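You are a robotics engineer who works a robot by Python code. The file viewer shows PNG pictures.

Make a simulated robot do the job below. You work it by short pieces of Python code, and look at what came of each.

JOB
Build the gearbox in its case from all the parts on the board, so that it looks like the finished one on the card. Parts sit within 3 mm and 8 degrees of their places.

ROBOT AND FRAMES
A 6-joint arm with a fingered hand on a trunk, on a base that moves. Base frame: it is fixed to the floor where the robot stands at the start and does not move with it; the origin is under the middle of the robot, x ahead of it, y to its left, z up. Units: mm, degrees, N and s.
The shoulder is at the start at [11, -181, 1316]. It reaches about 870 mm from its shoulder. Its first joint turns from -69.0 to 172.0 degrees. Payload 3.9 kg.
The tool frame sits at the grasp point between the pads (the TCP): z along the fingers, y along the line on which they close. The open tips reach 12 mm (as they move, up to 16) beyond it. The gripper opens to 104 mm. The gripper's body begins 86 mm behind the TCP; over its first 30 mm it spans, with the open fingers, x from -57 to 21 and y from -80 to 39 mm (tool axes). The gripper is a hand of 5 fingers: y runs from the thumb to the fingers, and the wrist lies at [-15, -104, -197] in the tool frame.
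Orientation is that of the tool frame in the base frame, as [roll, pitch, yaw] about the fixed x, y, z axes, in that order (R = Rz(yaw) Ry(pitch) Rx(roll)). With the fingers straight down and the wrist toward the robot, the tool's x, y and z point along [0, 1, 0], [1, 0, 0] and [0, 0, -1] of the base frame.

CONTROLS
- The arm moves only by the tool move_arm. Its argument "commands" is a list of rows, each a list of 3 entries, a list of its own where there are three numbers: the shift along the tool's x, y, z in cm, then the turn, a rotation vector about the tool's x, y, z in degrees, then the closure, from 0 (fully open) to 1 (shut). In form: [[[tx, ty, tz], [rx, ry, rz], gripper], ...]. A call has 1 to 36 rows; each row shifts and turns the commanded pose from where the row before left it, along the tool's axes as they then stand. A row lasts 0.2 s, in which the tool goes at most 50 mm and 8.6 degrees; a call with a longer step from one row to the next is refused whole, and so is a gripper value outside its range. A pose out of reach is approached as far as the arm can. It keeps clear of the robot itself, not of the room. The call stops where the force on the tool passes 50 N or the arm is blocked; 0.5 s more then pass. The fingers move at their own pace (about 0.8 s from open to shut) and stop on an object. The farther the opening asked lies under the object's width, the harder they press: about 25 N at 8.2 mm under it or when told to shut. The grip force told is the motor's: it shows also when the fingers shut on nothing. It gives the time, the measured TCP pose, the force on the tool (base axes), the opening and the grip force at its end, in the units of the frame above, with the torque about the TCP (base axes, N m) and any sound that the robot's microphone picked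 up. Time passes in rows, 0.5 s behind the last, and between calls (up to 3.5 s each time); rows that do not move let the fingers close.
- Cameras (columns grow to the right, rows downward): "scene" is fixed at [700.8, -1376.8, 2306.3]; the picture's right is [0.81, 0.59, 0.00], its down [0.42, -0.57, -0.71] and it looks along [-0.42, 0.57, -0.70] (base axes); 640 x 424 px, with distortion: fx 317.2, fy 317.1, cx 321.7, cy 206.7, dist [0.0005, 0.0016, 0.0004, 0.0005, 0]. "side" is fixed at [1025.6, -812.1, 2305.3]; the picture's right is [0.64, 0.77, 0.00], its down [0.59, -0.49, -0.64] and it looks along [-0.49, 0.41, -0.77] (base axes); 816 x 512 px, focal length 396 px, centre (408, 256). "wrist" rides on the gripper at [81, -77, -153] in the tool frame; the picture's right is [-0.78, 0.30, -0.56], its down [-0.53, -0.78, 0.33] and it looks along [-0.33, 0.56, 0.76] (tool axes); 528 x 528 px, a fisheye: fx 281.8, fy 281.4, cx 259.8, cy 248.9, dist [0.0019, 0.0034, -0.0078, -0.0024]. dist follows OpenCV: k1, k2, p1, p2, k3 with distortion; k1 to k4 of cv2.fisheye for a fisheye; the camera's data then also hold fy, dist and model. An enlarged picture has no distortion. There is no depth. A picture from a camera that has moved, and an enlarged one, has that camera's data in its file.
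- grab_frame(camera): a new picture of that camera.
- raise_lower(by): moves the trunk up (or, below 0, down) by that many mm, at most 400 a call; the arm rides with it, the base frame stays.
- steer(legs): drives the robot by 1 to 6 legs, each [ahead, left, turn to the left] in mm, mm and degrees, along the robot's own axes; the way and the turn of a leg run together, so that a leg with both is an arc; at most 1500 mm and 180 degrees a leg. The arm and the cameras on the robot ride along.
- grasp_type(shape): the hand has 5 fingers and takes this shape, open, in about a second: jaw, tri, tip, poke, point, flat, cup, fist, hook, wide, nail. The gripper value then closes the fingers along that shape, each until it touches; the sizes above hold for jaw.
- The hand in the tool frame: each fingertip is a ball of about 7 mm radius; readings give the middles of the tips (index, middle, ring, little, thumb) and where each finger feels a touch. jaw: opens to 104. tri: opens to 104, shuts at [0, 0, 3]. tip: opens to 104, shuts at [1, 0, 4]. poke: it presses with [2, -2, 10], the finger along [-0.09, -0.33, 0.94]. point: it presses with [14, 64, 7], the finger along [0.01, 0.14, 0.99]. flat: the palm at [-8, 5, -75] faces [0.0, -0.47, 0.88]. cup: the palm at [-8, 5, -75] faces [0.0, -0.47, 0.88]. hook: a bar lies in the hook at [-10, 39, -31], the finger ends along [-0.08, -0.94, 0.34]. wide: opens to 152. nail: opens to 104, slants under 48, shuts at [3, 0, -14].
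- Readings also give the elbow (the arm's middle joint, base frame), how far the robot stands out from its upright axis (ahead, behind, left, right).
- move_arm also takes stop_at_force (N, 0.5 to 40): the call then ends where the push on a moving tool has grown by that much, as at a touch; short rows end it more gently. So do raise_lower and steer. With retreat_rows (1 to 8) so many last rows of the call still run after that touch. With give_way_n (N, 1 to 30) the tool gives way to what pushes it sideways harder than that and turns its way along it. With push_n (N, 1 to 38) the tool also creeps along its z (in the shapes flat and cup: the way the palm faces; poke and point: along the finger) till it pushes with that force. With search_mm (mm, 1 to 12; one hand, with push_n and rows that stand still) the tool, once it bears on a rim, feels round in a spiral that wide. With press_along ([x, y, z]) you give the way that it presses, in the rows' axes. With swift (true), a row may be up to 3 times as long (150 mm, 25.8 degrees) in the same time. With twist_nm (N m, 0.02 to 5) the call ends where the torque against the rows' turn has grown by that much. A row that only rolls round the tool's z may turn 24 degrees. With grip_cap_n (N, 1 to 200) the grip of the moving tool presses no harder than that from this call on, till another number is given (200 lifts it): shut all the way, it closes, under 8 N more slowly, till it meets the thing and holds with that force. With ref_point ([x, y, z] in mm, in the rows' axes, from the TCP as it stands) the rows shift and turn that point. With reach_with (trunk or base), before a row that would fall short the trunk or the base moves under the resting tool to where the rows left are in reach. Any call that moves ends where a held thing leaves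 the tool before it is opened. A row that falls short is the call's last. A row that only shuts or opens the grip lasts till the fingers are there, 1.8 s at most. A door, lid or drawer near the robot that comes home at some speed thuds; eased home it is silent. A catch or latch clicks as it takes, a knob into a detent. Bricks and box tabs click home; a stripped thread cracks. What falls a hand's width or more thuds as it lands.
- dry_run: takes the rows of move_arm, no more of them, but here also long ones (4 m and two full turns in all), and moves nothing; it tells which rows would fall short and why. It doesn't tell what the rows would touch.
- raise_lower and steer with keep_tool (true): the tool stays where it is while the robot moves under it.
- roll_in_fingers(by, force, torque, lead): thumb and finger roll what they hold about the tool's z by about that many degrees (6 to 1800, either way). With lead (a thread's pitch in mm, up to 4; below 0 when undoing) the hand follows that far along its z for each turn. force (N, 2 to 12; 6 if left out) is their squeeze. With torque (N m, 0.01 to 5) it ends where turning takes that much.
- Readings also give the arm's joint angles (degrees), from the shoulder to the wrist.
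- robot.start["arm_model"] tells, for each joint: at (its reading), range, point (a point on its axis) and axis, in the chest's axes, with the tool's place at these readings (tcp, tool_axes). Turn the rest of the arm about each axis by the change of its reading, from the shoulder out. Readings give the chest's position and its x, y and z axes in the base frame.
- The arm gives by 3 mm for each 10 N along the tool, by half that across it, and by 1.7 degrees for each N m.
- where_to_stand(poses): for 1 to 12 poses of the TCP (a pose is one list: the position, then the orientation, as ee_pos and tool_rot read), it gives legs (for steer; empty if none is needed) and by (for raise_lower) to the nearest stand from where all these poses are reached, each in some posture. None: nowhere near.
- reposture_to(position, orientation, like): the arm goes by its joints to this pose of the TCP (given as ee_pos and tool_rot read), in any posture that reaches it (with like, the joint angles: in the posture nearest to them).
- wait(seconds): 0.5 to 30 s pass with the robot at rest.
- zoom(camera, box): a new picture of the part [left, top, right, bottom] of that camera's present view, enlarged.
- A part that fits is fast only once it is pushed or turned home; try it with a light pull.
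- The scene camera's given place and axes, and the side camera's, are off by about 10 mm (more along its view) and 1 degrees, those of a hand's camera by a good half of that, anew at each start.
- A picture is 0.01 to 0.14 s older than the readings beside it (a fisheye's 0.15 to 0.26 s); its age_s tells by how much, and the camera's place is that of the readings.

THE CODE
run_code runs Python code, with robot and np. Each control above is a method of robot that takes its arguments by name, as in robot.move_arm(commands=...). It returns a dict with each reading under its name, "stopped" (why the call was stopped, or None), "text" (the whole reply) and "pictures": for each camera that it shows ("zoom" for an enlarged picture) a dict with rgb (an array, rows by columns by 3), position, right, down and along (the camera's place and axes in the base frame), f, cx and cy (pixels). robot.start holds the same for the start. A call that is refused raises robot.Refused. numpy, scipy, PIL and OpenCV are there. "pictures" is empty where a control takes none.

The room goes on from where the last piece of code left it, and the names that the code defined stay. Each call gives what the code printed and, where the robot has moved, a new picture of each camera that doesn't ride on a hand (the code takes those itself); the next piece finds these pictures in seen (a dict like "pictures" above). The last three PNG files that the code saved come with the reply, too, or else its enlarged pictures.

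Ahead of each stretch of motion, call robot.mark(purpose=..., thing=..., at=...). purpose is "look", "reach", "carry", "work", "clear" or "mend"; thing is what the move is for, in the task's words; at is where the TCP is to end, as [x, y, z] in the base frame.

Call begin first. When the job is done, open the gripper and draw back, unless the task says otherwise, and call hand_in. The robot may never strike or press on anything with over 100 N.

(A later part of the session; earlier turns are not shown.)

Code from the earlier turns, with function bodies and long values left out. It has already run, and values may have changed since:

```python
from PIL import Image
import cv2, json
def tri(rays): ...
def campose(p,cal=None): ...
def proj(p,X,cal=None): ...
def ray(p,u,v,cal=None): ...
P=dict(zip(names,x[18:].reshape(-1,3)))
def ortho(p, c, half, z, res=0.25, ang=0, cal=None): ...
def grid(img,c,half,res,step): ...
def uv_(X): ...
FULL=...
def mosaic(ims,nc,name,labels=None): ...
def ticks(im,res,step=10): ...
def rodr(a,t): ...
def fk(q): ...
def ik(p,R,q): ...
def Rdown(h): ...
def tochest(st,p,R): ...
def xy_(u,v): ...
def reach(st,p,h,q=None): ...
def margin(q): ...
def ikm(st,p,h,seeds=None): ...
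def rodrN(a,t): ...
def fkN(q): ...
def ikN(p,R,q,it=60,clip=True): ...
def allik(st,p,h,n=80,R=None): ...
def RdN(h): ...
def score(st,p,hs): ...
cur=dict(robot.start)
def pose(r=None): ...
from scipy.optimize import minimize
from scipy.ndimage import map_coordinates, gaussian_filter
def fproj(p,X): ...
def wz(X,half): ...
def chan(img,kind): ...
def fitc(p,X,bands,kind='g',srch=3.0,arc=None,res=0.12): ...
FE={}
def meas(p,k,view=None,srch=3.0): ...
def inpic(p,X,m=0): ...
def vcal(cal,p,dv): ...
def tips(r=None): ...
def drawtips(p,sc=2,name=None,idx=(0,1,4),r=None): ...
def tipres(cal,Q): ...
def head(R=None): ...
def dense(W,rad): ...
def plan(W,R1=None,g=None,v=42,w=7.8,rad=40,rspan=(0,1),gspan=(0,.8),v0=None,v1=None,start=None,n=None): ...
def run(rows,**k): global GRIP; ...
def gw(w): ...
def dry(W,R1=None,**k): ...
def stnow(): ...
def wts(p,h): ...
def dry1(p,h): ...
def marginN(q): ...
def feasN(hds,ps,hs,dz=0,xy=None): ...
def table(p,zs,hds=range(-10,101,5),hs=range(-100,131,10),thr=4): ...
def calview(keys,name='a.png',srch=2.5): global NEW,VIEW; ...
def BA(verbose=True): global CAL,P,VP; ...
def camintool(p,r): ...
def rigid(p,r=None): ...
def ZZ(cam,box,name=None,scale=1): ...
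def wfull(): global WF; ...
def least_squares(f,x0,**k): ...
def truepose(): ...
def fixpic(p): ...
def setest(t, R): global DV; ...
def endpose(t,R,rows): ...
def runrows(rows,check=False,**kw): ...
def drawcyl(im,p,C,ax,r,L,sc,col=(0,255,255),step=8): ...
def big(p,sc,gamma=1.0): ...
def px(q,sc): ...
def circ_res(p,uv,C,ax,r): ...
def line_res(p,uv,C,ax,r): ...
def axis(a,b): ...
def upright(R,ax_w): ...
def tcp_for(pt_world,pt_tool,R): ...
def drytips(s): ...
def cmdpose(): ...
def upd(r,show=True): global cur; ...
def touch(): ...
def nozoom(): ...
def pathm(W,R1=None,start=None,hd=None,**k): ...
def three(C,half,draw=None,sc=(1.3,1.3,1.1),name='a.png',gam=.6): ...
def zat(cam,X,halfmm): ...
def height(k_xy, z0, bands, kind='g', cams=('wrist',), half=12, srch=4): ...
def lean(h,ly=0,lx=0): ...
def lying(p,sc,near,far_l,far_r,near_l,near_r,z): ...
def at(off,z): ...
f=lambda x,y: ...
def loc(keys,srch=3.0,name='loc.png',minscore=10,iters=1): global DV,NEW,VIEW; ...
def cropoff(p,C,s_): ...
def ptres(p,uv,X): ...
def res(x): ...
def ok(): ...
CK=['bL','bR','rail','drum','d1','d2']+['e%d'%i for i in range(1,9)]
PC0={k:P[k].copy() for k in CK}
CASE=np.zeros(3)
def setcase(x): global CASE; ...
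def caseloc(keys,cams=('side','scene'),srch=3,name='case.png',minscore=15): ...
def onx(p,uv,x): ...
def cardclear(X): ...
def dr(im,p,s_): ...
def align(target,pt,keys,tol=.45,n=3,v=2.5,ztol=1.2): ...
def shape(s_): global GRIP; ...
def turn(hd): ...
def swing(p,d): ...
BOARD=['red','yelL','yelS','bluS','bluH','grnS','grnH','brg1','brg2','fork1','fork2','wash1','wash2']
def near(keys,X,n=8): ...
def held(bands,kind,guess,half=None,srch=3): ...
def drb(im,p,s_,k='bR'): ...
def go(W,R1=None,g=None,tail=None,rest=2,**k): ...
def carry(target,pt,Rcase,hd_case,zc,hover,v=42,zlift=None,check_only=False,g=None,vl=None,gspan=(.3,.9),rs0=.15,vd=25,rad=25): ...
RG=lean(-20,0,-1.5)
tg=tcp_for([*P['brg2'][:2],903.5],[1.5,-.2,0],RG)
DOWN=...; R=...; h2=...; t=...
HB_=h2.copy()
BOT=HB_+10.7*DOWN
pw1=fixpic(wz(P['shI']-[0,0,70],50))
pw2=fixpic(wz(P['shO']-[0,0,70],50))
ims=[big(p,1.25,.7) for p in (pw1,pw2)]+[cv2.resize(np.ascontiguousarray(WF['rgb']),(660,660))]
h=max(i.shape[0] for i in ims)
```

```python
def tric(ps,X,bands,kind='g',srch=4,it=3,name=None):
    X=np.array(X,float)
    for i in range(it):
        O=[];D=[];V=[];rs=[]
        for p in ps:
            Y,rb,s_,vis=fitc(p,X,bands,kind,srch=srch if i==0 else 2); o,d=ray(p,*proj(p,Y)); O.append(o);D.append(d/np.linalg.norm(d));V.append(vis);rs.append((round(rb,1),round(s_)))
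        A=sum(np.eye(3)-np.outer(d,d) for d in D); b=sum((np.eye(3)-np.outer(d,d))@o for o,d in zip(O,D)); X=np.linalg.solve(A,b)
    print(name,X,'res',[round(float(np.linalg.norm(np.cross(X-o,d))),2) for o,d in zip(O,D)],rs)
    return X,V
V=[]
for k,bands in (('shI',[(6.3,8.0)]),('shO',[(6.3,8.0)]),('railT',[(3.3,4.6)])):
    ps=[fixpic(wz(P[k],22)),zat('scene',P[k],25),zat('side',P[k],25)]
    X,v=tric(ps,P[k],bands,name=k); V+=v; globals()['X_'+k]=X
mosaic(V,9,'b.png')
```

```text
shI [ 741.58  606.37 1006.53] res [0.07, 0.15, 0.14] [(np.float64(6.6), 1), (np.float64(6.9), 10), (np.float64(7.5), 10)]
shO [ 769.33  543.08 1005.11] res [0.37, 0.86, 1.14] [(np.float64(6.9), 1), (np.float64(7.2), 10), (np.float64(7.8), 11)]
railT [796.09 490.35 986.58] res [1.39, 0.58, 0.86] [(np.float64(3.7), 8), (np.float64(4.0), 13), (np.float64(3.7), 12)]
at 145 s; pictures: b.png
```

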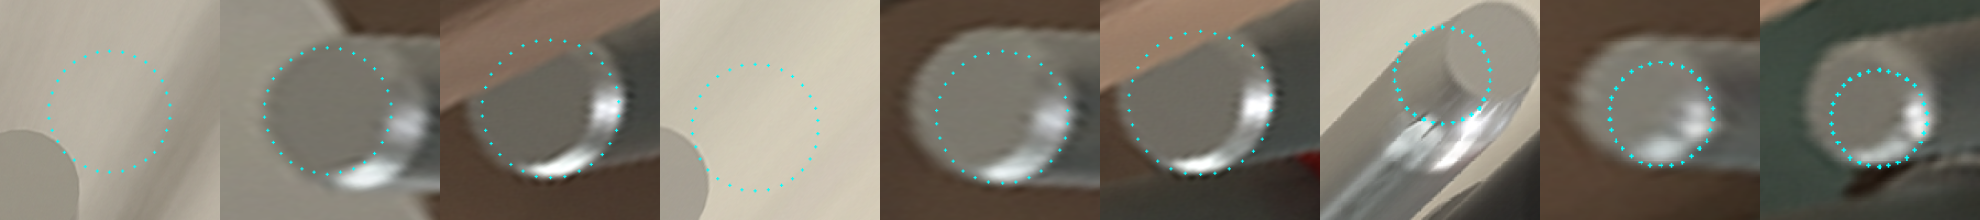

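```python
def grads(p,sig=1.2):
    key='_g%.1f'%sig
    if key not in p:
        im=np.sqrt(p['rgb'].astype(np.float32)/255.)*100
        p[key]=[(gaussian_filter(im[...,i],sig,order=(0,1)),gaussian_filter(im[...,i],sig,order=(1,0))) for i in range(3)]
    return p[key]
def projN(p,X): return np.array([proj(p,x) for x in X])
def silh(p,A,B,r):
    # the two outline segments of the cylinder A-B
    ax=(B-A)/np.linalg.norm(B-A); o=campose(p)[0]; out=[]
    d=A-o; d=d-ax*(d@ax); L=np.linalg.norm(d); e=d/L; n=np.cross(ax,e); c=np.sqrt(1-(r/L)**2)
    for s_ in(1,-1):
        off=r*(s_*c*n-(r/L)*e); out.append((proj(p,A+off),proj(p,B+off)))
    return out
def edgesc(p,segs,sig,n=40):
    G=grads(p,sig); tot=0
    for a,b in segs:
        a=np.array(a);b=np.array(b); pts=a+np.linspace(0,1,n)[:,None]*(b-a); d=(b-a)/np.linalg.norm(b-a); nn=np.array([-d[1],d[0]])
        m=0
        for gx,gy in G: m=m+(map_coordinates(gx,[pts[:,1],pts[:,0]],order=1)*nn[0]+map_coordinates(gy,[pts[:,1],pts[:,0]],order=1)*nn[1])**2
        tot+=np.mean(np.minimum(np.sqrt(m)*sig,6)**.7)
    return tot
def fitcyl(ps,xy,z0,z1,r,srch=3,tilt=False,fitr=False,quiet=False):
    def AB(x): return np.array([x[0],x[1],z0]),np.array([x[0]+x[2],x[1]+x[3],z1])
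    def f(x,k):
        A,B=AB(x); return -sum(edgesc(p,silh(p,A,B,x[4]),max(.9,round(k*p['f']/np.linalg.norm(A-p['position']),1)) if k else 1.2) for p in ps)
    g=np.arange(-srch,srch+.01,.75); x=np.array(min(([xy[0]+a,xy[1]+b,0,0,r] for a in g for b in g),key=lambda x:f(x,.7)))
    idx=[0,1]+([2,3] if tilt else [])+([4] if fitr else [])
    for k in(.7,.3):
        def ff(y): z=x.copy(); z[idx]=y; return f(z,k)
        s=minimize(ff,x[idx],method='Nelder-Mead',options=dict(xatol=.02,fatol=1e-4,initial_simplex=x[idx]+np.vstack([np.zeros(len(idx)),np.eye(len(idx))*.4]))); x[idx]=s.x
    if not quiet: print('cyl',x,'score %.2f'%-s.fun)
    return AB(x),x[4]
X0=tri([ray(pw1,553/1.25,38/1.25)]+[ray(p,*proj(p,X_shI)) for p in(FULL['scene'],FULL['side'])]); print(X0)
X1=tri([ray(pw2,592/1.25,47/1.25)]+[ray(p,*proj(p,X_shO+[0,-1,1])) for p in(FULL['scene'],FULL['side'])]); print(X1)
ims=[]
for k,pw,X,zlo in(('shI',pw1,X0[0],945),('shO',pw2,X1[0],935)):
    ps=[pw,zat('scene',X-[0,0,55],70),zat('side',X-[0,0,55],70)]
    (A,B),r=fitcyl(ps,X[:2],zlo,X[2]-6,8.5,srch=4,tilt=True,fitr=True); globals()['C_'+k]=(A,B,r,ps)
    for p in ps:
        im=big(p,1.1,.7); drawcyl(im,p,A,B-A,r,X[2]-zlo,1.1)
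        if p['cam']!='wrist':
            u=int((proj(p,A+[0,0,10])[0])*1.1); a=max(0,u-230); im=im[:,a:a+460]
        ims.append(np.pad(im,((0,600-im.shape[0]),(0,0),(0,0))) if im.shape[0]<600 else im[:600])
w=min(sum(i.shape[1] for i in ims[:3]),sum(i.shape[1] for i in ims[3:]))
Image.fromarray(np.concatenate([np.concatenate(ims[:3],1)[:,:w],np.concatenate(ims[3:],1)[:,:w]],0)).save('b.png')
```

```text
(array([ 741.05,  612.09, 1001.95]), [np.float64(0.33422730458304895), np.float64(0.9843926100781597), np.float64(0.724806608360084)])
(array([ 769.35,  548.04, 1001.86]), [np.float64(1.1950821988626277), np.float64(0.2803867927598539), np.float64(1.4639583109600884)])
cyl [741.49 612.74   0.05  -0.31   8.51] score 16.86
cyl [770.19 548.77   0.04  -0.08   8.56] score 17.64
at 145 s; pictures: b.png
```

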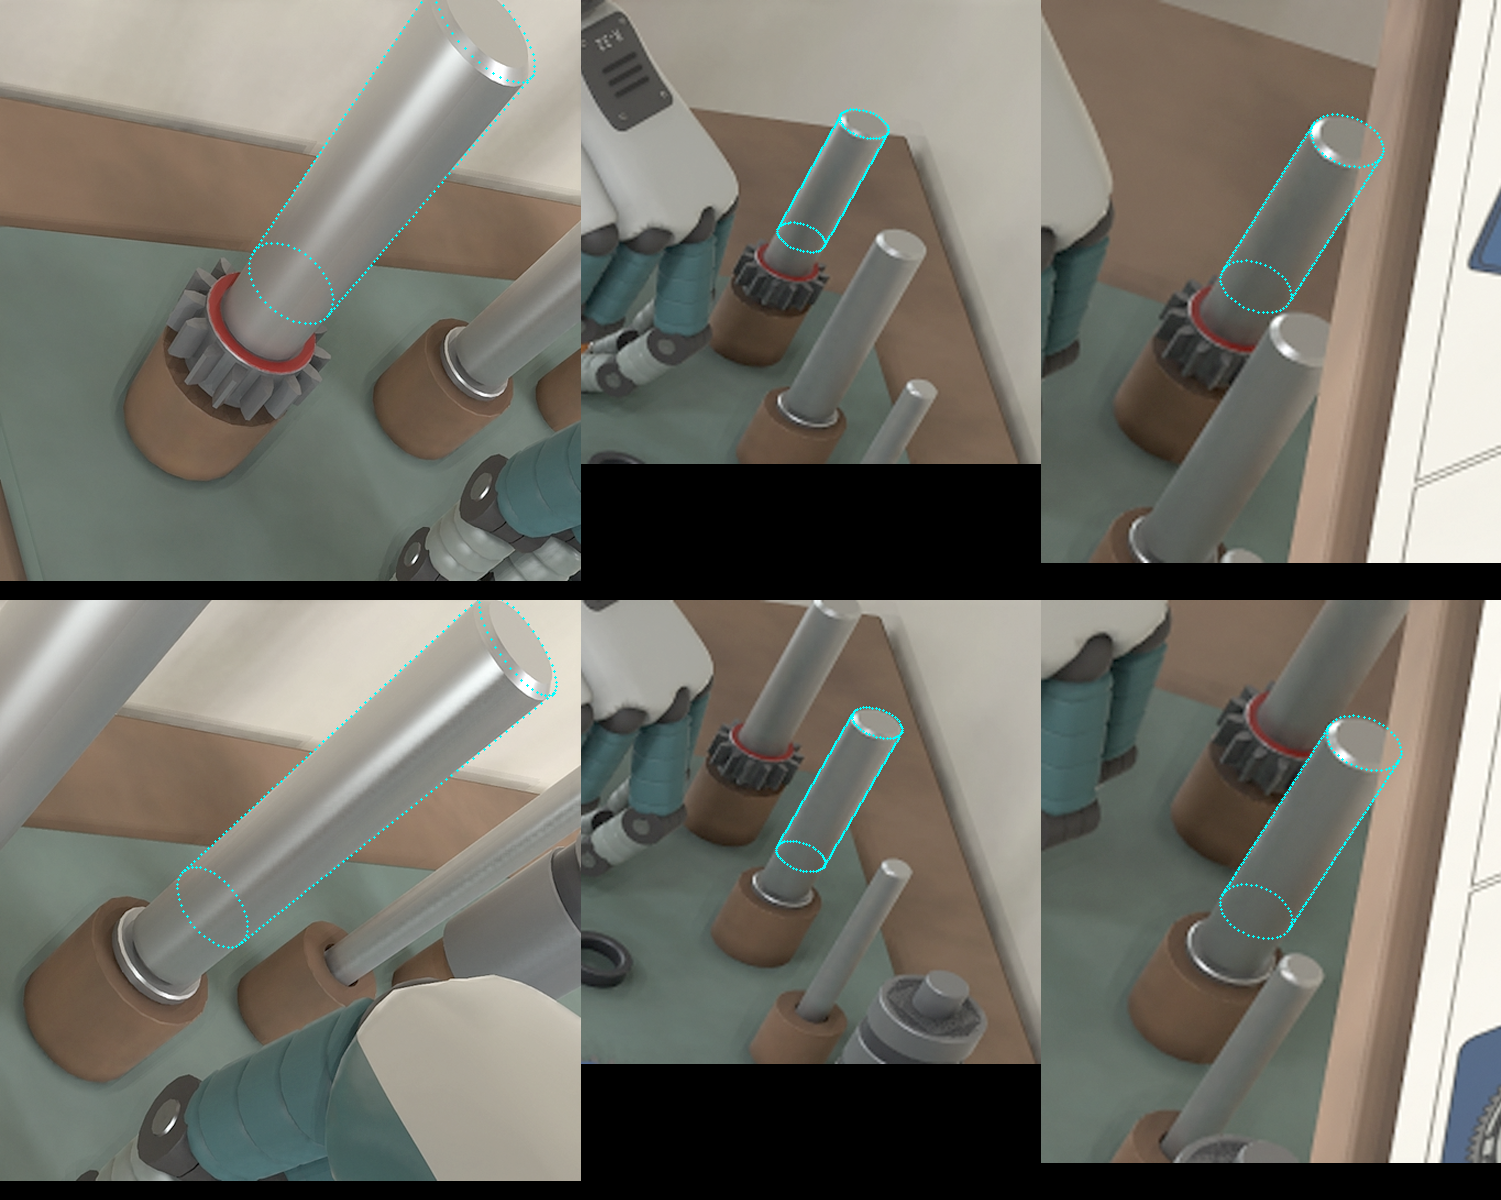

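```python
def zfit(p,xy,zr,r,arc=None,kind='rgb',step=.1,show=3):
    # edge strength of a horizontal circle on a known axis as its height runs through zr
    G=grads(p,1.0); o=campose(p)[0]; a0=np.degrees(np.arctan2(o[1]-xy[1],o[0]-xy[0])); th=np.radians(a0+np.linspace(*(arc or(-70,70)),30)); zs=np.arange(*zr,step); S=[]
    for z in zs:
        U=projN(p,np.c_[xy[0]+r*np.cos(th),xy[1]+r*np.sin(th),np.full(len(th),z)]); T=np.gradient(U,axis=0); T/=np.linalg.norm(T,axis=1)[:,None]
        m=sum((map_coordinates(gx,[U[:,1],U[:,0]],order=1)*-T[:,1]+map_coordinates(gy,[U[:,1],U[:,0]],order=1)*T[:,0])**2 for gx,gy in G); S.append(np.mean(np.sqrt(m)**.7))
    S=np.array(S); pk=[i for i in range(1,len(S)-1) if S[i]>=S[i-1] and S[i]>S[i+1]]; pk=sorted(pk,key=lambda i:-S[i])[:show]
    return [(round(float(zs[i]),1),round(float(S[i]),1)) for i in pk]
xI=[741.5,612.6]; xO=[770.2,548.75]
print('I top edge',zfit(pw1,xI,(995,1005),8.5,(-60,10)),'shaft foot',zfit(pw1,xI,(922,940),8.5))
print('O top edge',zfit(pw2,xO,(995,1005),8.5),'shaft foot',zfit(pw2,xO,(912,930),8.5))
for r in(10,10.5,11,11.5): print('collar',r,zfit(pw2,xO,(910,925),r,show=4))
for r in(14,14.5,15,15.5,16): print('holder',r,zfit(pw2,xO,(886,922),r,show=4))
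pw3=fixpic(wz(np.array([799,485,950.]),50))
ps=[pw3,zat('scene',[799,485,950.],60),zat('side',[799,485,950.],60)]
(A,B),r=fitcyl(ps,[798.9,484.9],935,975,5,srch=2,tilt=True,fitr=True)
print('rail top',zfit(pw3,B[:2],(980,995),5))
ims=[]
for p,dr in((pw1,0),(pw2,1),(pw3,2)):
    im=big(p,1.25,.7)
    if dr==0:
        for z,r_ in((890.4,15),(914.4,15),(929.4,8.5),(1001.4,7.5)): drawcyl(im,p,np.array([*xI,z]),[0,0,1],r_,0,1.25)
    if dr==1:
        for z,r_ in((890.4,15),(914.4,15),(916.4,10.5),(1001.4,7.5)): drawcyl(im,p,np.array([*xO,z]),[0,0,1],r_,0,1.25)
    if dr==2: drawcyl(im,p,A,B-A,5,50,1.25)
    ims.append(im)
Image.fromarray(np.concatenate([np.pad(i,((0,660-i.shape[0]),(0,0),(0,0))) for i in ims],1)).save('b.png')
```

```text
I top edge [(1001.1, 2.0), (1003.3, 1.3), (1000.6, 0.4)] shaft foot [(928.6, 4.3), (929.3, 4.3), (932.5, 3.6)]
O top edge [(1000.9, 4.2), (1002.9, 2.2), (1000.3, 0.5)] shaft foot [(917.0, 6.3), (918.0, 5.8), (915.1, 4.0)]
collar 10 [(918.3, 7.8), (919.4, 7.4), (916.4, 4.3), (922.1, 2.5)]
collar 10.5 [(918.8, 8.5), (919.8, 6.5), (916.9, 4.2), (922.5, 2.6)]
collar 11 [(919.3, 7.6), (920.3, 6.7), (917.4, 3.7), (922.8, 2.8)]
collar 11.5 [(919.8, 6.2), (920.6, 6.1), (917.8, 3.3), (923.2, 2.5)]
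holder 14 [(921.8, 3.4), (889.2, 2.6), (919.9, 2.3), (918.9, 1.8)]
holder 14.5 [(889.9, 2.7), (920.3, 2.2), (919.4, 1.7), (915.7, 1.7)]
holder 15 [(890.7, 2.5), (920.7, 2.3), (919.8, 1.9), (916.2, 1.8)]
holder 15.5 [(891.2, 2.3), (921.1, 2.2), (920.2, 1.9), (916.7, 1.8)]
holder 16 [(921.5, 2.2), (891.7, 2.1), (920.6, 1.8), (917.2, 1.6)]
cyl [796.71 488.29   0.2   -0.3    5.18] score 12.73
rail top [(986.2, 2.5), (988.2, 2.3), (987.3, 1.9)]
at 145 s; pictures: b.png
```

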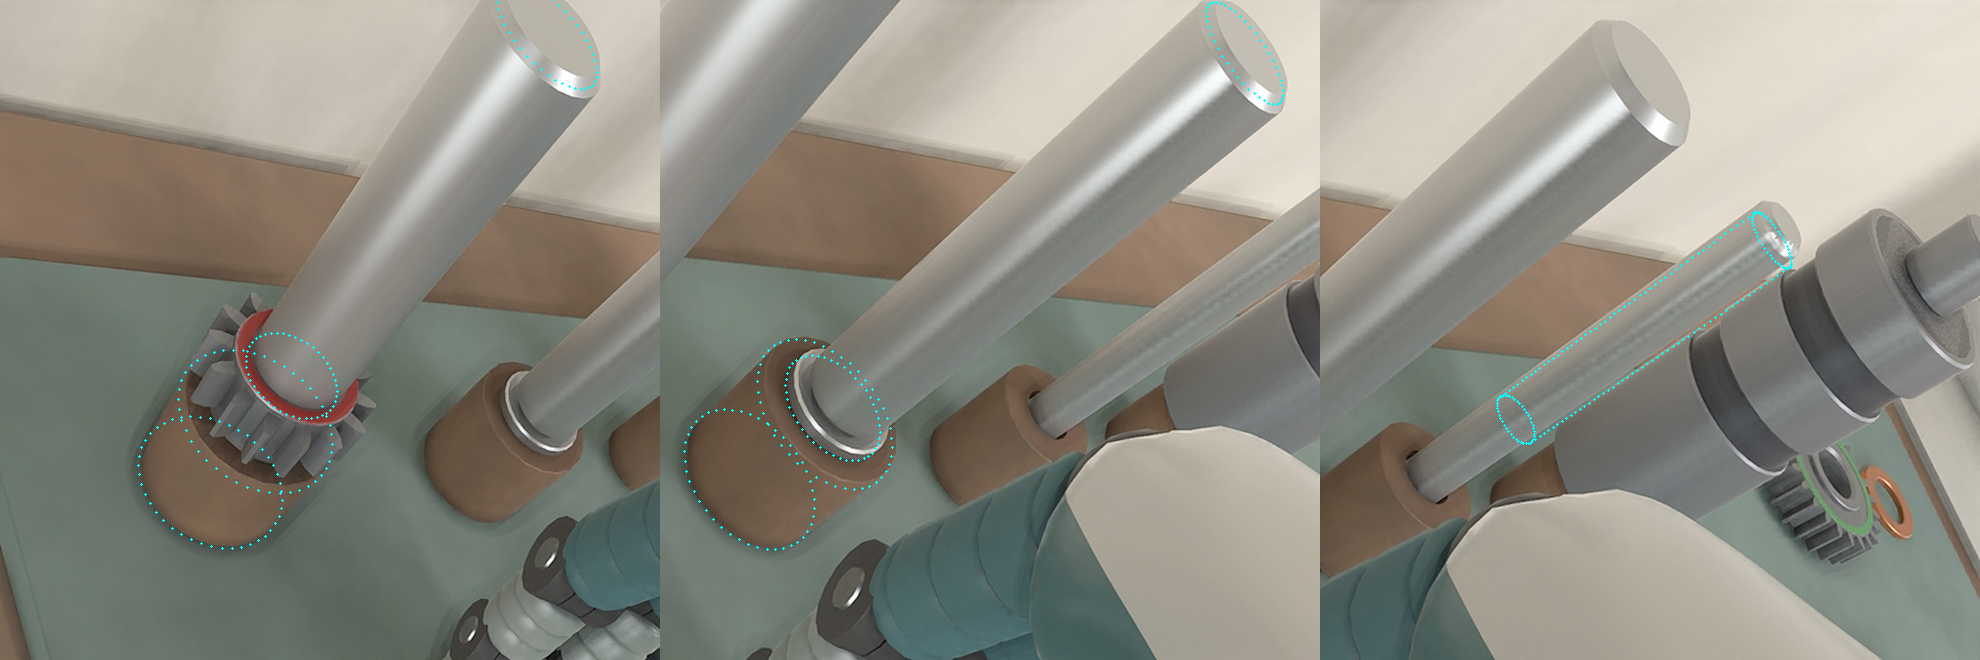

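```python
P['shI']=np.array([*xI,1002.4]); P['shO']=np.array([*xO,1002.4]); P['railT']=np.array([796.85,488.1,987.4])
for hd,h in((22,-20),(25,-20),(20,42),(22,30)):
    carry(P['bL'],BOT,lean(h,0,-1.5),hd,1000,3,zlift=975,check_only=True,rs0=.3)
caseloc(['bL','rail','drum','e1','e2','e3','e4','e5','e6','e7','e8'])
print(P['bL'],P['bR'])
```

```text
up [ 658.19  401.89 1000.  ] head 28 margins [14, 21, 21, 19, 11, 7, 6, 10, 17, 18] [21, 19, 18, 17]
  up [ 673.2   374.14 1000.  ] head 25 margins [14, 21, 20, 18, 11, 8, 11, 17, 17, 18] [20, 24, 27, 28]
  up [ 647.11  421.06 1000.  ] head 92 margins [14, 23, 24, 22, 16, 12, 9, 9, 10, 13, 19, 26, 30, 32, 34, 31, 26] [27, 30, 32, 33]
  up [ 658.1   402.84 1000.  ] head 78 margins [14, 23, 22, 21, 15, 10, 9, 9, 13, 19, 27, 30, 32, 30, 23] [25, 28, 30, 31]
case [-9.27 -6.51  0.66] bL:0.6 rail:1.0 drum:1.5 e1:0.5 e2:0.5 e3:0.9 e4:1.0 e5:0.7 e6:1.1 e7:0.8 e8:0.6 bL:2.1 rail:2.5 drum:1.6 e1:0.3 e2:0.2 e3:0.3 e4:0.5 e5:1.3 e6:1.6 e7:1.6 e8:0.6
[710.91 -78.33 918.71] [ 747.02 -112.9   918.72]
at 145 s; pictures: scene, side, case.png
```

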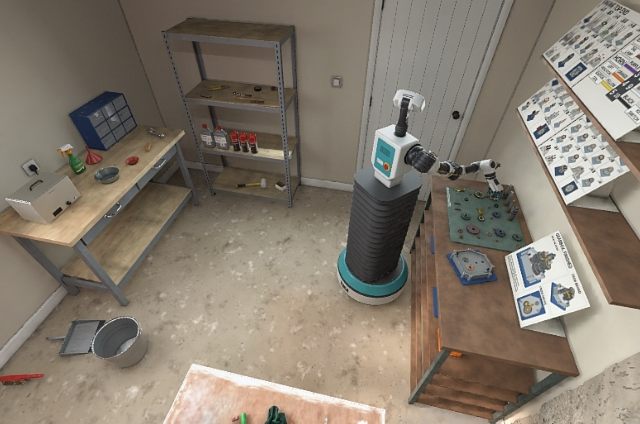

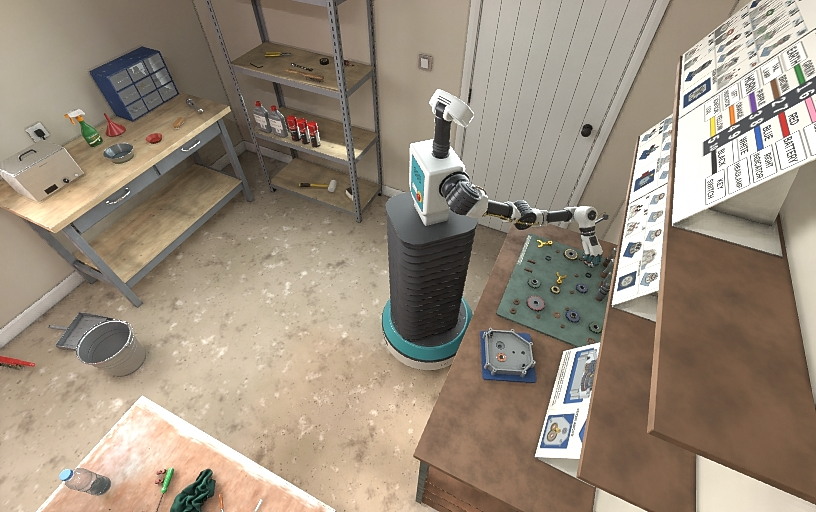

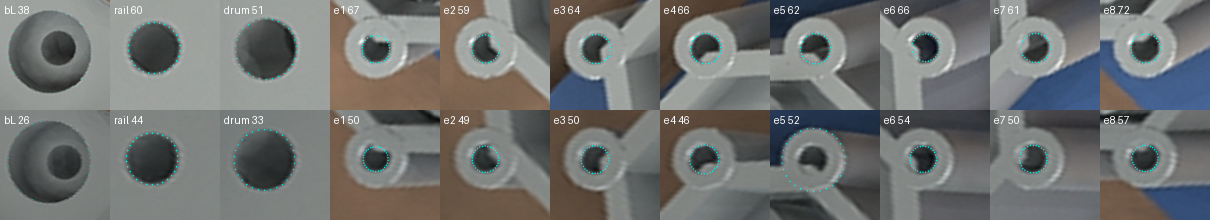

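```python
print(CASE, CK)
ks=['bL','rail','drum','e1','e2','e3','e4','e5','e6','e7','e8']
pp={c:zat(c,(P['bL']+P['bR'])/2+(P['rail']-(P['bL']+P['bR'])/2)*.6,105) for c in('side','scene')}
for k in ks:
    os_=[meas(pp[c],k,srch=3) for c in pp]
    X,e=tri([ray(o['p'],*o['uv']) for o in os_])
    print(k,[np.round(o['Y']-P[k],2)[:2].tolist() for o in os_],np.round(X-P[k],2),np.round(e,2))
for k in ['red','grnH','yelS','bluH']:
    os_=[meas(zat(c,P[k],45),k,srch=3) for c in pp]
    print(k,[np.round(o['Y']-P[k],2)[:2].tolist() for o in os_])
Image.fromarray(big(pp['side'],1.6,.8)).save('b.png')
```

```text
[-9.27 -6.51  0.66] ['bL', 'bR', 'rail', 'drum', 'd1', 'd2', 'e1', 'e2', 'e3', 'e4', 'e5', 'e6', 'e7', 'e8']
bL [[0.02, -0.07], [-0.09, 0.26]] [-0.   -0.18  0.37] [0.11 0.11]
rail [[0.07, -0.1], [-0.08, 0.25]] [ 0.01 -0.18  0.34] [0.14 0.14]
drum [[0.11, -0.15], [-0.14, 0.19]] [-0.01 -0.13  0.17] [0.18 0.18]
e1 [[-0.03, -0.12], [-0.01, -0.06]] [-0.01 -0.18  0.12] [0.01 0.01]
e2 [[0.04, -0.09], [-0.02, -0.05]] [ 0.   -0.04 -0.04] [0.04 0.04]
e3 [[0.09, -0.25], [-0.05, -0.05]] [ 0.02 -0.24  0.1 ] [0.1 0.1]
e4 [[0.17, -0.22], [-0.09, 0.14]] [ 0.04 -0.2   0.18] [0.19 0.19]
e5 [[0.23, -0.26], [-0.08, 0.16]] [ 0.07 -0.24  0.23] [0.22 0.22]
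e6 [[0.28, -0.26], [-0.1, 0.33]] [ 0.11 -0.28  0.43] [0.29 0.29]
e7 [[0.16, -0.13], [-0.1, 0.39]] [ 0.06 -0.21  0.47] [0.23 0.23]
e8 [[0.11, -0.04], [0.09, 0.1]] [ 0.13 -0.1   0.18] [0.04 0.04]
red [[-0.03, -0.07], [0.03, -0.05]]
grnH [[-0.02, -0.06], [0.02, 0.07]]
yelS [[-0.13, 0.02], [-0.05, 0.17]]
bluH [[0.06, -0.12], [0.03, 0.01]]
at 145 s; pictures: b.png
```

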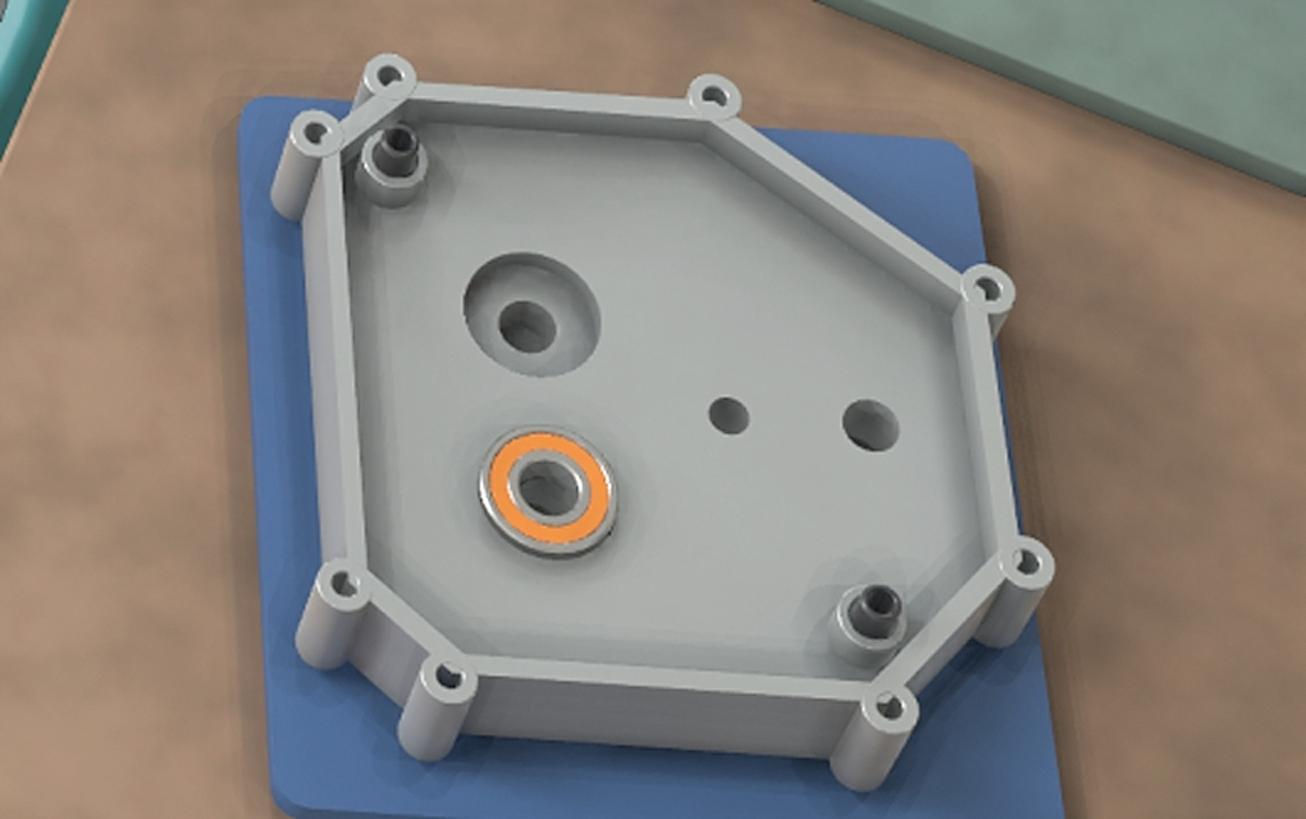

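```python
for k,s_ in(('sR','bR'),('sL','bL')):
    PC0[k]=PC0[s_]+[0,0,4.5]; FE[k]=([(9.5,16)],'c')
    if k not in CK: CK.append(k)
setcase(CASE)
RC=lean(-20,0,-1.5)
robot.mark(purpose='carry',thing='bearing',at=np.round(tcp_for(P['bL'],BOT,RC),1).tolist())
carry(P['bL'],BOT,RC,25,985,3,zlift=975,rs0=.35,vl=4)
KEYS=['sR','rail','drum','e1','e2','e3','e6','e7','e8']
t,R=loc(KEYS,srch=4,iters=2)
h,p=held([(9.5,16)],'c',HB_)
print(t+R@(h+10.7*DOWN)-P['bL'])
_=three(P['bL']+[0,0,5],40,None)
```

```text
up [672.59 376.67 985.  ] head 25 margins [14, 21, 19, 18, 10, 7, 9, 16, 19, 20] [23, 27, 27]
t 147.8 pos [674.3, 376.6, 984.1] F [0.8, 0.7, 0.1] T [0.03, 0.04, 0.0] w 26.8 gf 8.3 stop  ['touch: [[6.4, 15.8, 3.8], [-7.1, 15.6, 4.2], -, -, [-0.4, -17.1, 2.7]]']
  rows 10 free est [672.59 376.67 985.  ] q [8, 27, 0, 114, -1, -95, 48]
t 150.1 pos [711.4, -76.1, 985.5] F [-0.1, -0.4, -0.4] T [0.0, -0.02, 0.02] w 26.8 gf 8.4 stop  ['touch: [[7.1, 15.7, 3.7], [-6.8, 16.2, 4.5], -, -, [-0.4, -16.6, 2.6]]']
  base [133.5, 105.1, 25.9]
t 151.4 pos [711.7, -79.0, 933.3] F [0.0, -0.2, -0.2] T [-0.01, 0.02, 0.03] w 26.8 gf 7.9 stop  ['mean force: [0.53, 0.48, -0.73]', 'touch: [[7.0, 15.4, 3.4], [-7.4, 16.5, 3.8], -, -, [-0.4, -17.1, 2.8]]']
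  rows 5 free est [711.35 -79.37 934.37] q [5, 24, 0, 108, -4, -87, 49]
loc [711.42 -79.94 933.99] off [-0.28 -0.94  0.69] tilt [ 1.45 -0.56] head -20.16 rail:0.07 drum:0.09 e1:0.03 e2:0.04 e3:0.16 e8:0.08
held [0.43 0.19 1.97] r 10.55 s 157
[ 0.92 -1.31  2.62]
at 151 s; pictures: scene, side, loc.png, a.png
```

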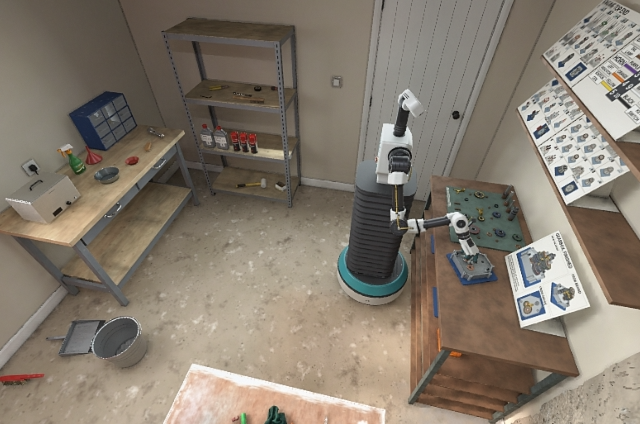

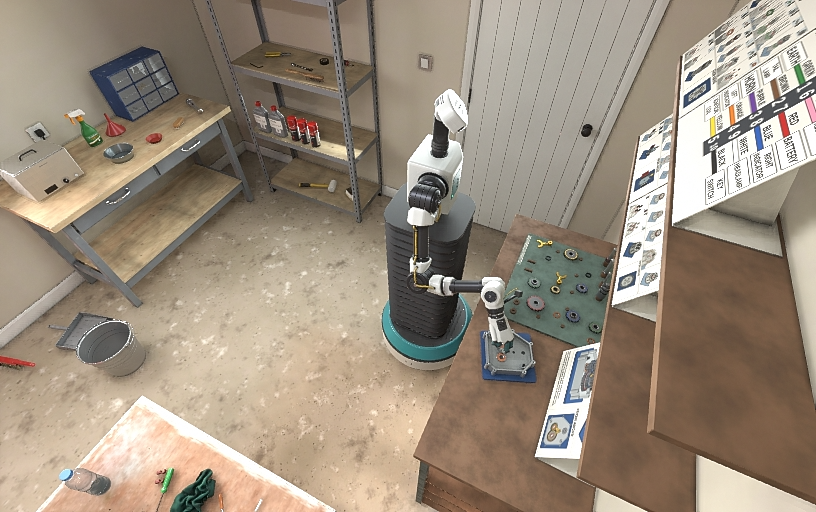

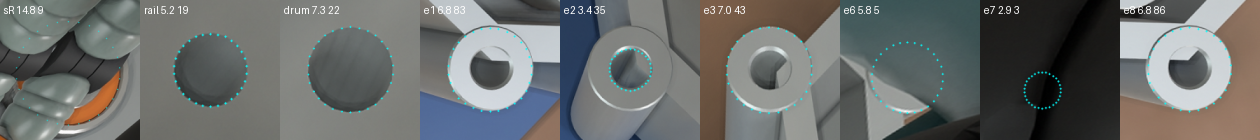

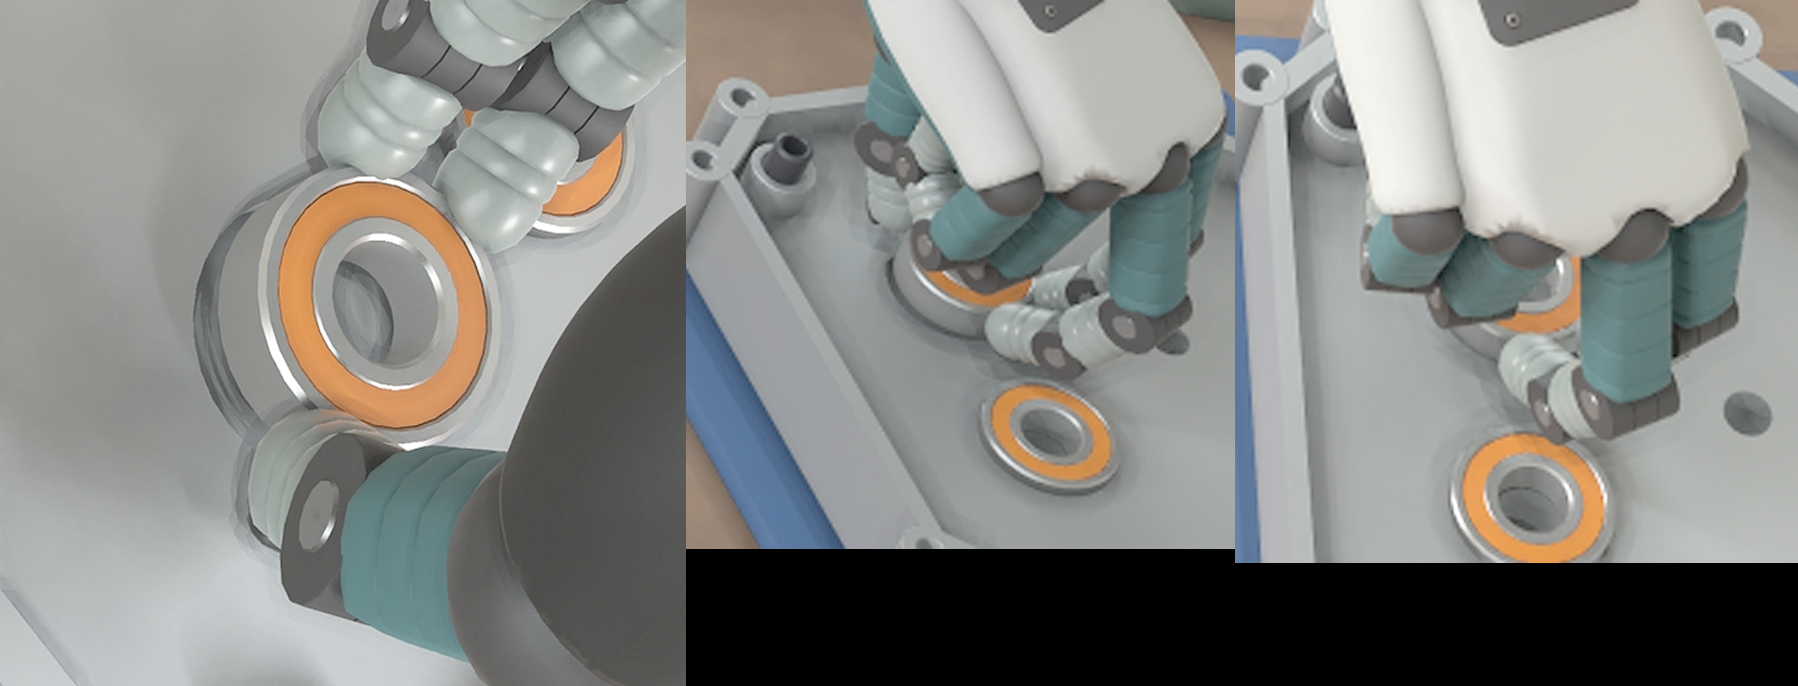

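```python
KEYS=['rail','drum','e1','e2','e3','e8']
HB_=h.copy(); BOT=HB_+10.7*DOWN
def drb(im,p,s_,k='bL'):
    drawcyl(im,p,t+R@HB_,[0,0,-1],14.9,0,s_,step=6); drawcyl(im,p,t+R@HB_-[0,0,10.1],[0,0,-1],17.5,0,s_,(0,255,0),step=6); drawcyl(im,p,P[k],[0,0,-1],17.75,0,s_,(255,0,0),step=6)
_=three(P['bL']+[0,0,6],27,drb)
```

```text
at 151 s; pictures: a.png
```

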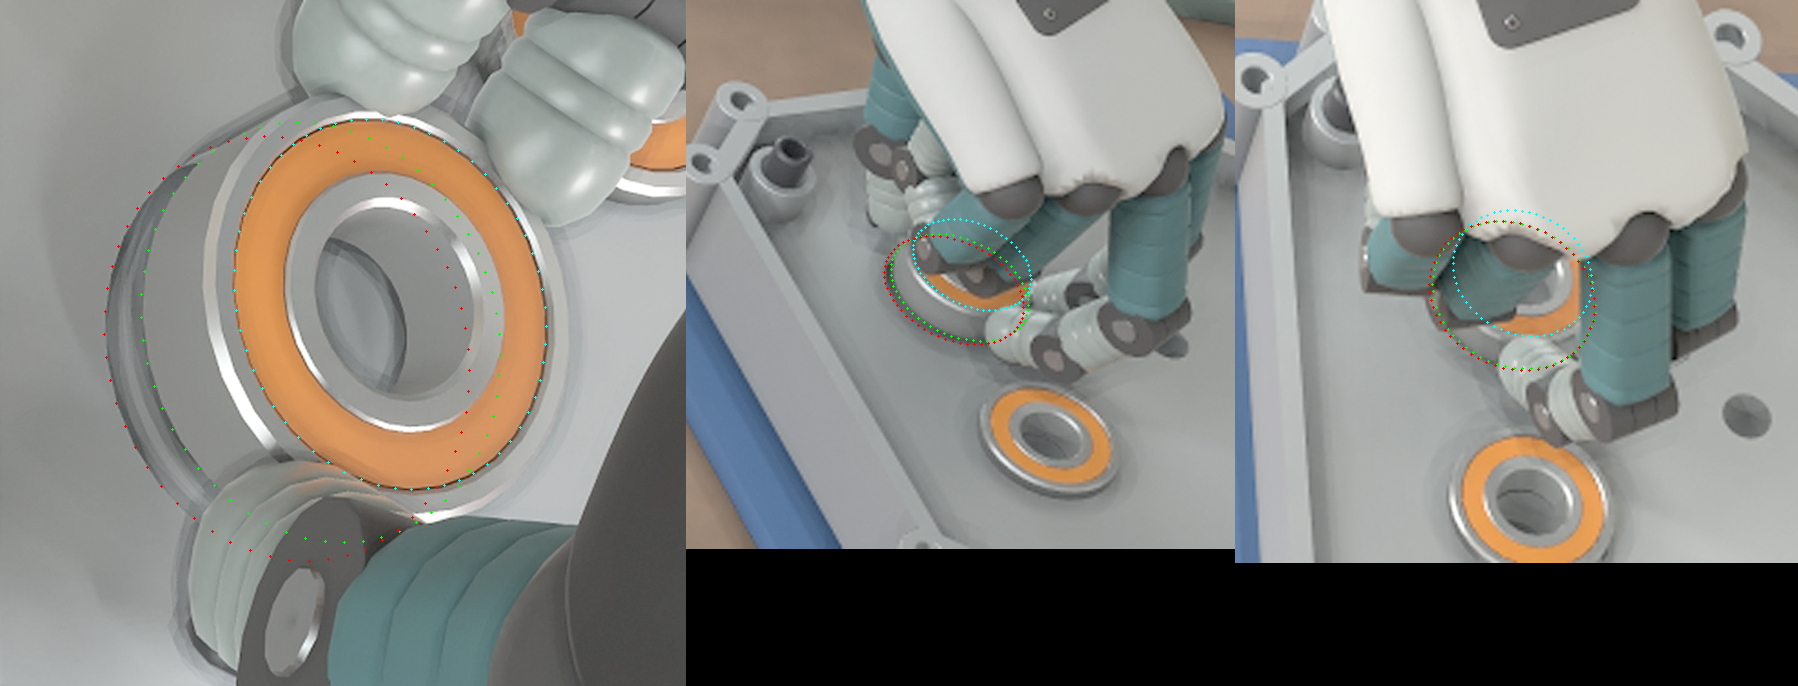

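```python
tg=tcp_for(P['bL'],BOT,R)
go([tg+[0,0,1.5],tg+[0,0,-.4]],v=1.5,rad=.5,check=False,rest=3); ok()
t,R=loc(KEYS,name=None)
h,p=held([(9.5,16)],'c',HB_); HB_=h.copy(); BOT=HB_+10.7*DOWN
print(t+R@BOT-P['bL'])
_=three(P['bL']+[0,0,6],27,drb)
```

```text
t 152.6 pos [710.8, -76.1, 930.5] F [-0.4, 0.7, 0.0] T [-0.02, -0.01, -0.01] w 26.9 gf 7.8 stop  ['mean force: [-0.14, 0.05, -0.29]', 'touch: [[7.1, 15.8, 4.5], [-7.1, 16.1, 3.7], -, -, [-0.2, -17.4, 3.3]]']
  rows 6 free est [710.5  -78.63 930.97] q [5, 24, 0, 108, -5, -86, 49]
loc [710.82 -78.58 931.14] off [ 0.02 -2.48  0.64] tilt [ 1.49 -0.59] head -20.15 rail:0.07 drum:0.07 e1:0.03 e2:0.05 e3:0.15 e8:0.06
held [0.38 0.18 1.97] r 10.55 s 157
[ 0.3   0.01 -0.23]
at 153 s; pictures: scene, side, a.png
```

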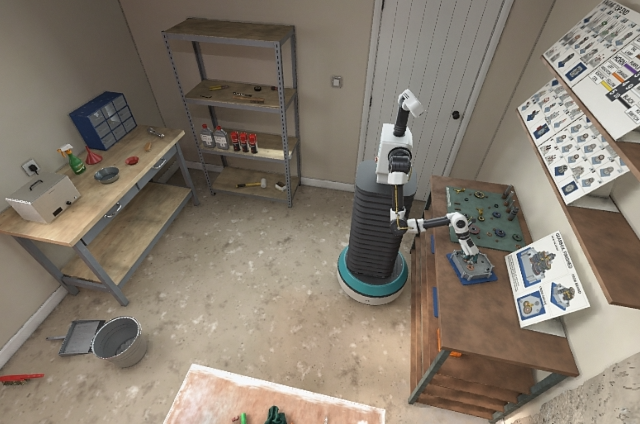

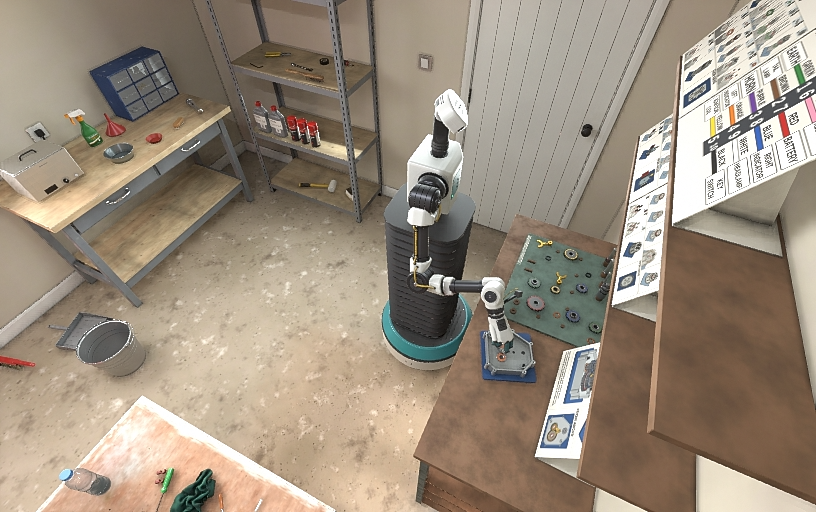

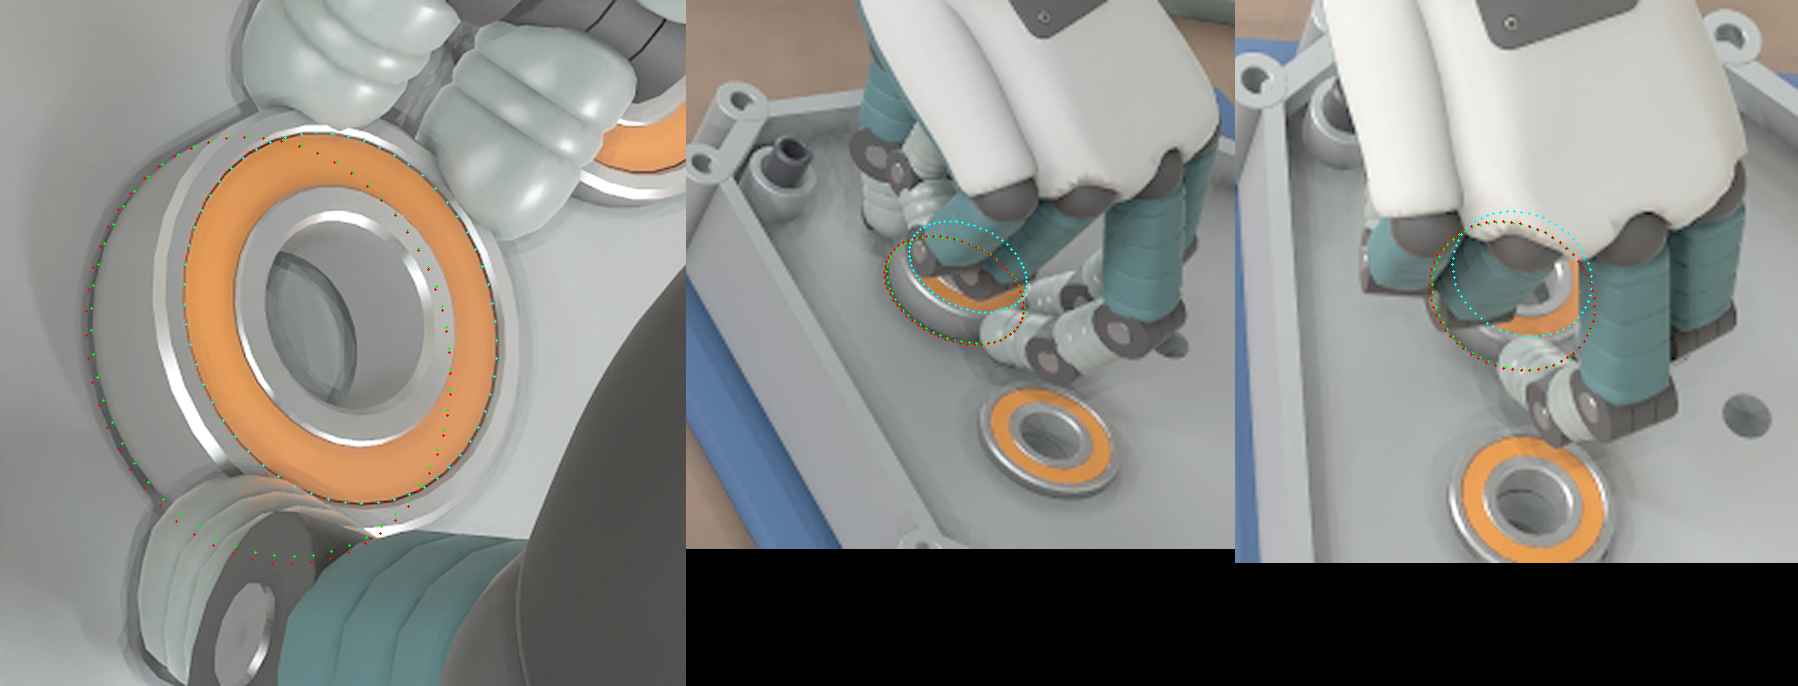

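```python
robot.mark(purpose='clear',thing='bearing',at=[710.6,-78.6,931])
dn=(R.T@np.array([-.015,0,-.04])).tolist()
runrows([[dn,[0,0,0],1.0],[[0,0,0],[0,0,0],1.0],[[0,0,0],[0,0,0],gw(33)],[[0,0,0],[0,0,0],gw(33)]])
t,R=loc(KEYS,name=None)
height(P['bL'],925,[(9.5,16)],'c',cams=('wrist',),srch=6)
_=three(P['bL']+[0,0,6],27,None)
```

```text
t 154.1 pos [710.9, -76.2, 930.3] F [-0.3, 0.7, 0.7] T [-0.04, 0.02, 0.02] w 31.7 gf 0.1 stop  ['mean force: [0.07, -0.07, 0.4]', 'touch: [-, -, -, -, [5.7, -27.7, 12.3]]']
  rows 4 free est [710.67 -78.58 930.74] head -20.1 q [5, 24, 0, 108, -5, -86, 49]
loc [710.9  -78.74 930.89] off [-0.   -2.54  0.59] tilt [ 1.48 -0.57] head -20.15 rail:0.07 drum:0.08 e1:0.04 e2:0.03 e3:0.15 e8:0.07
wrist z 922.17 off-axis 0.11 r 10.4 s 152
at 154 s; pictures: scene, side, a.png
```

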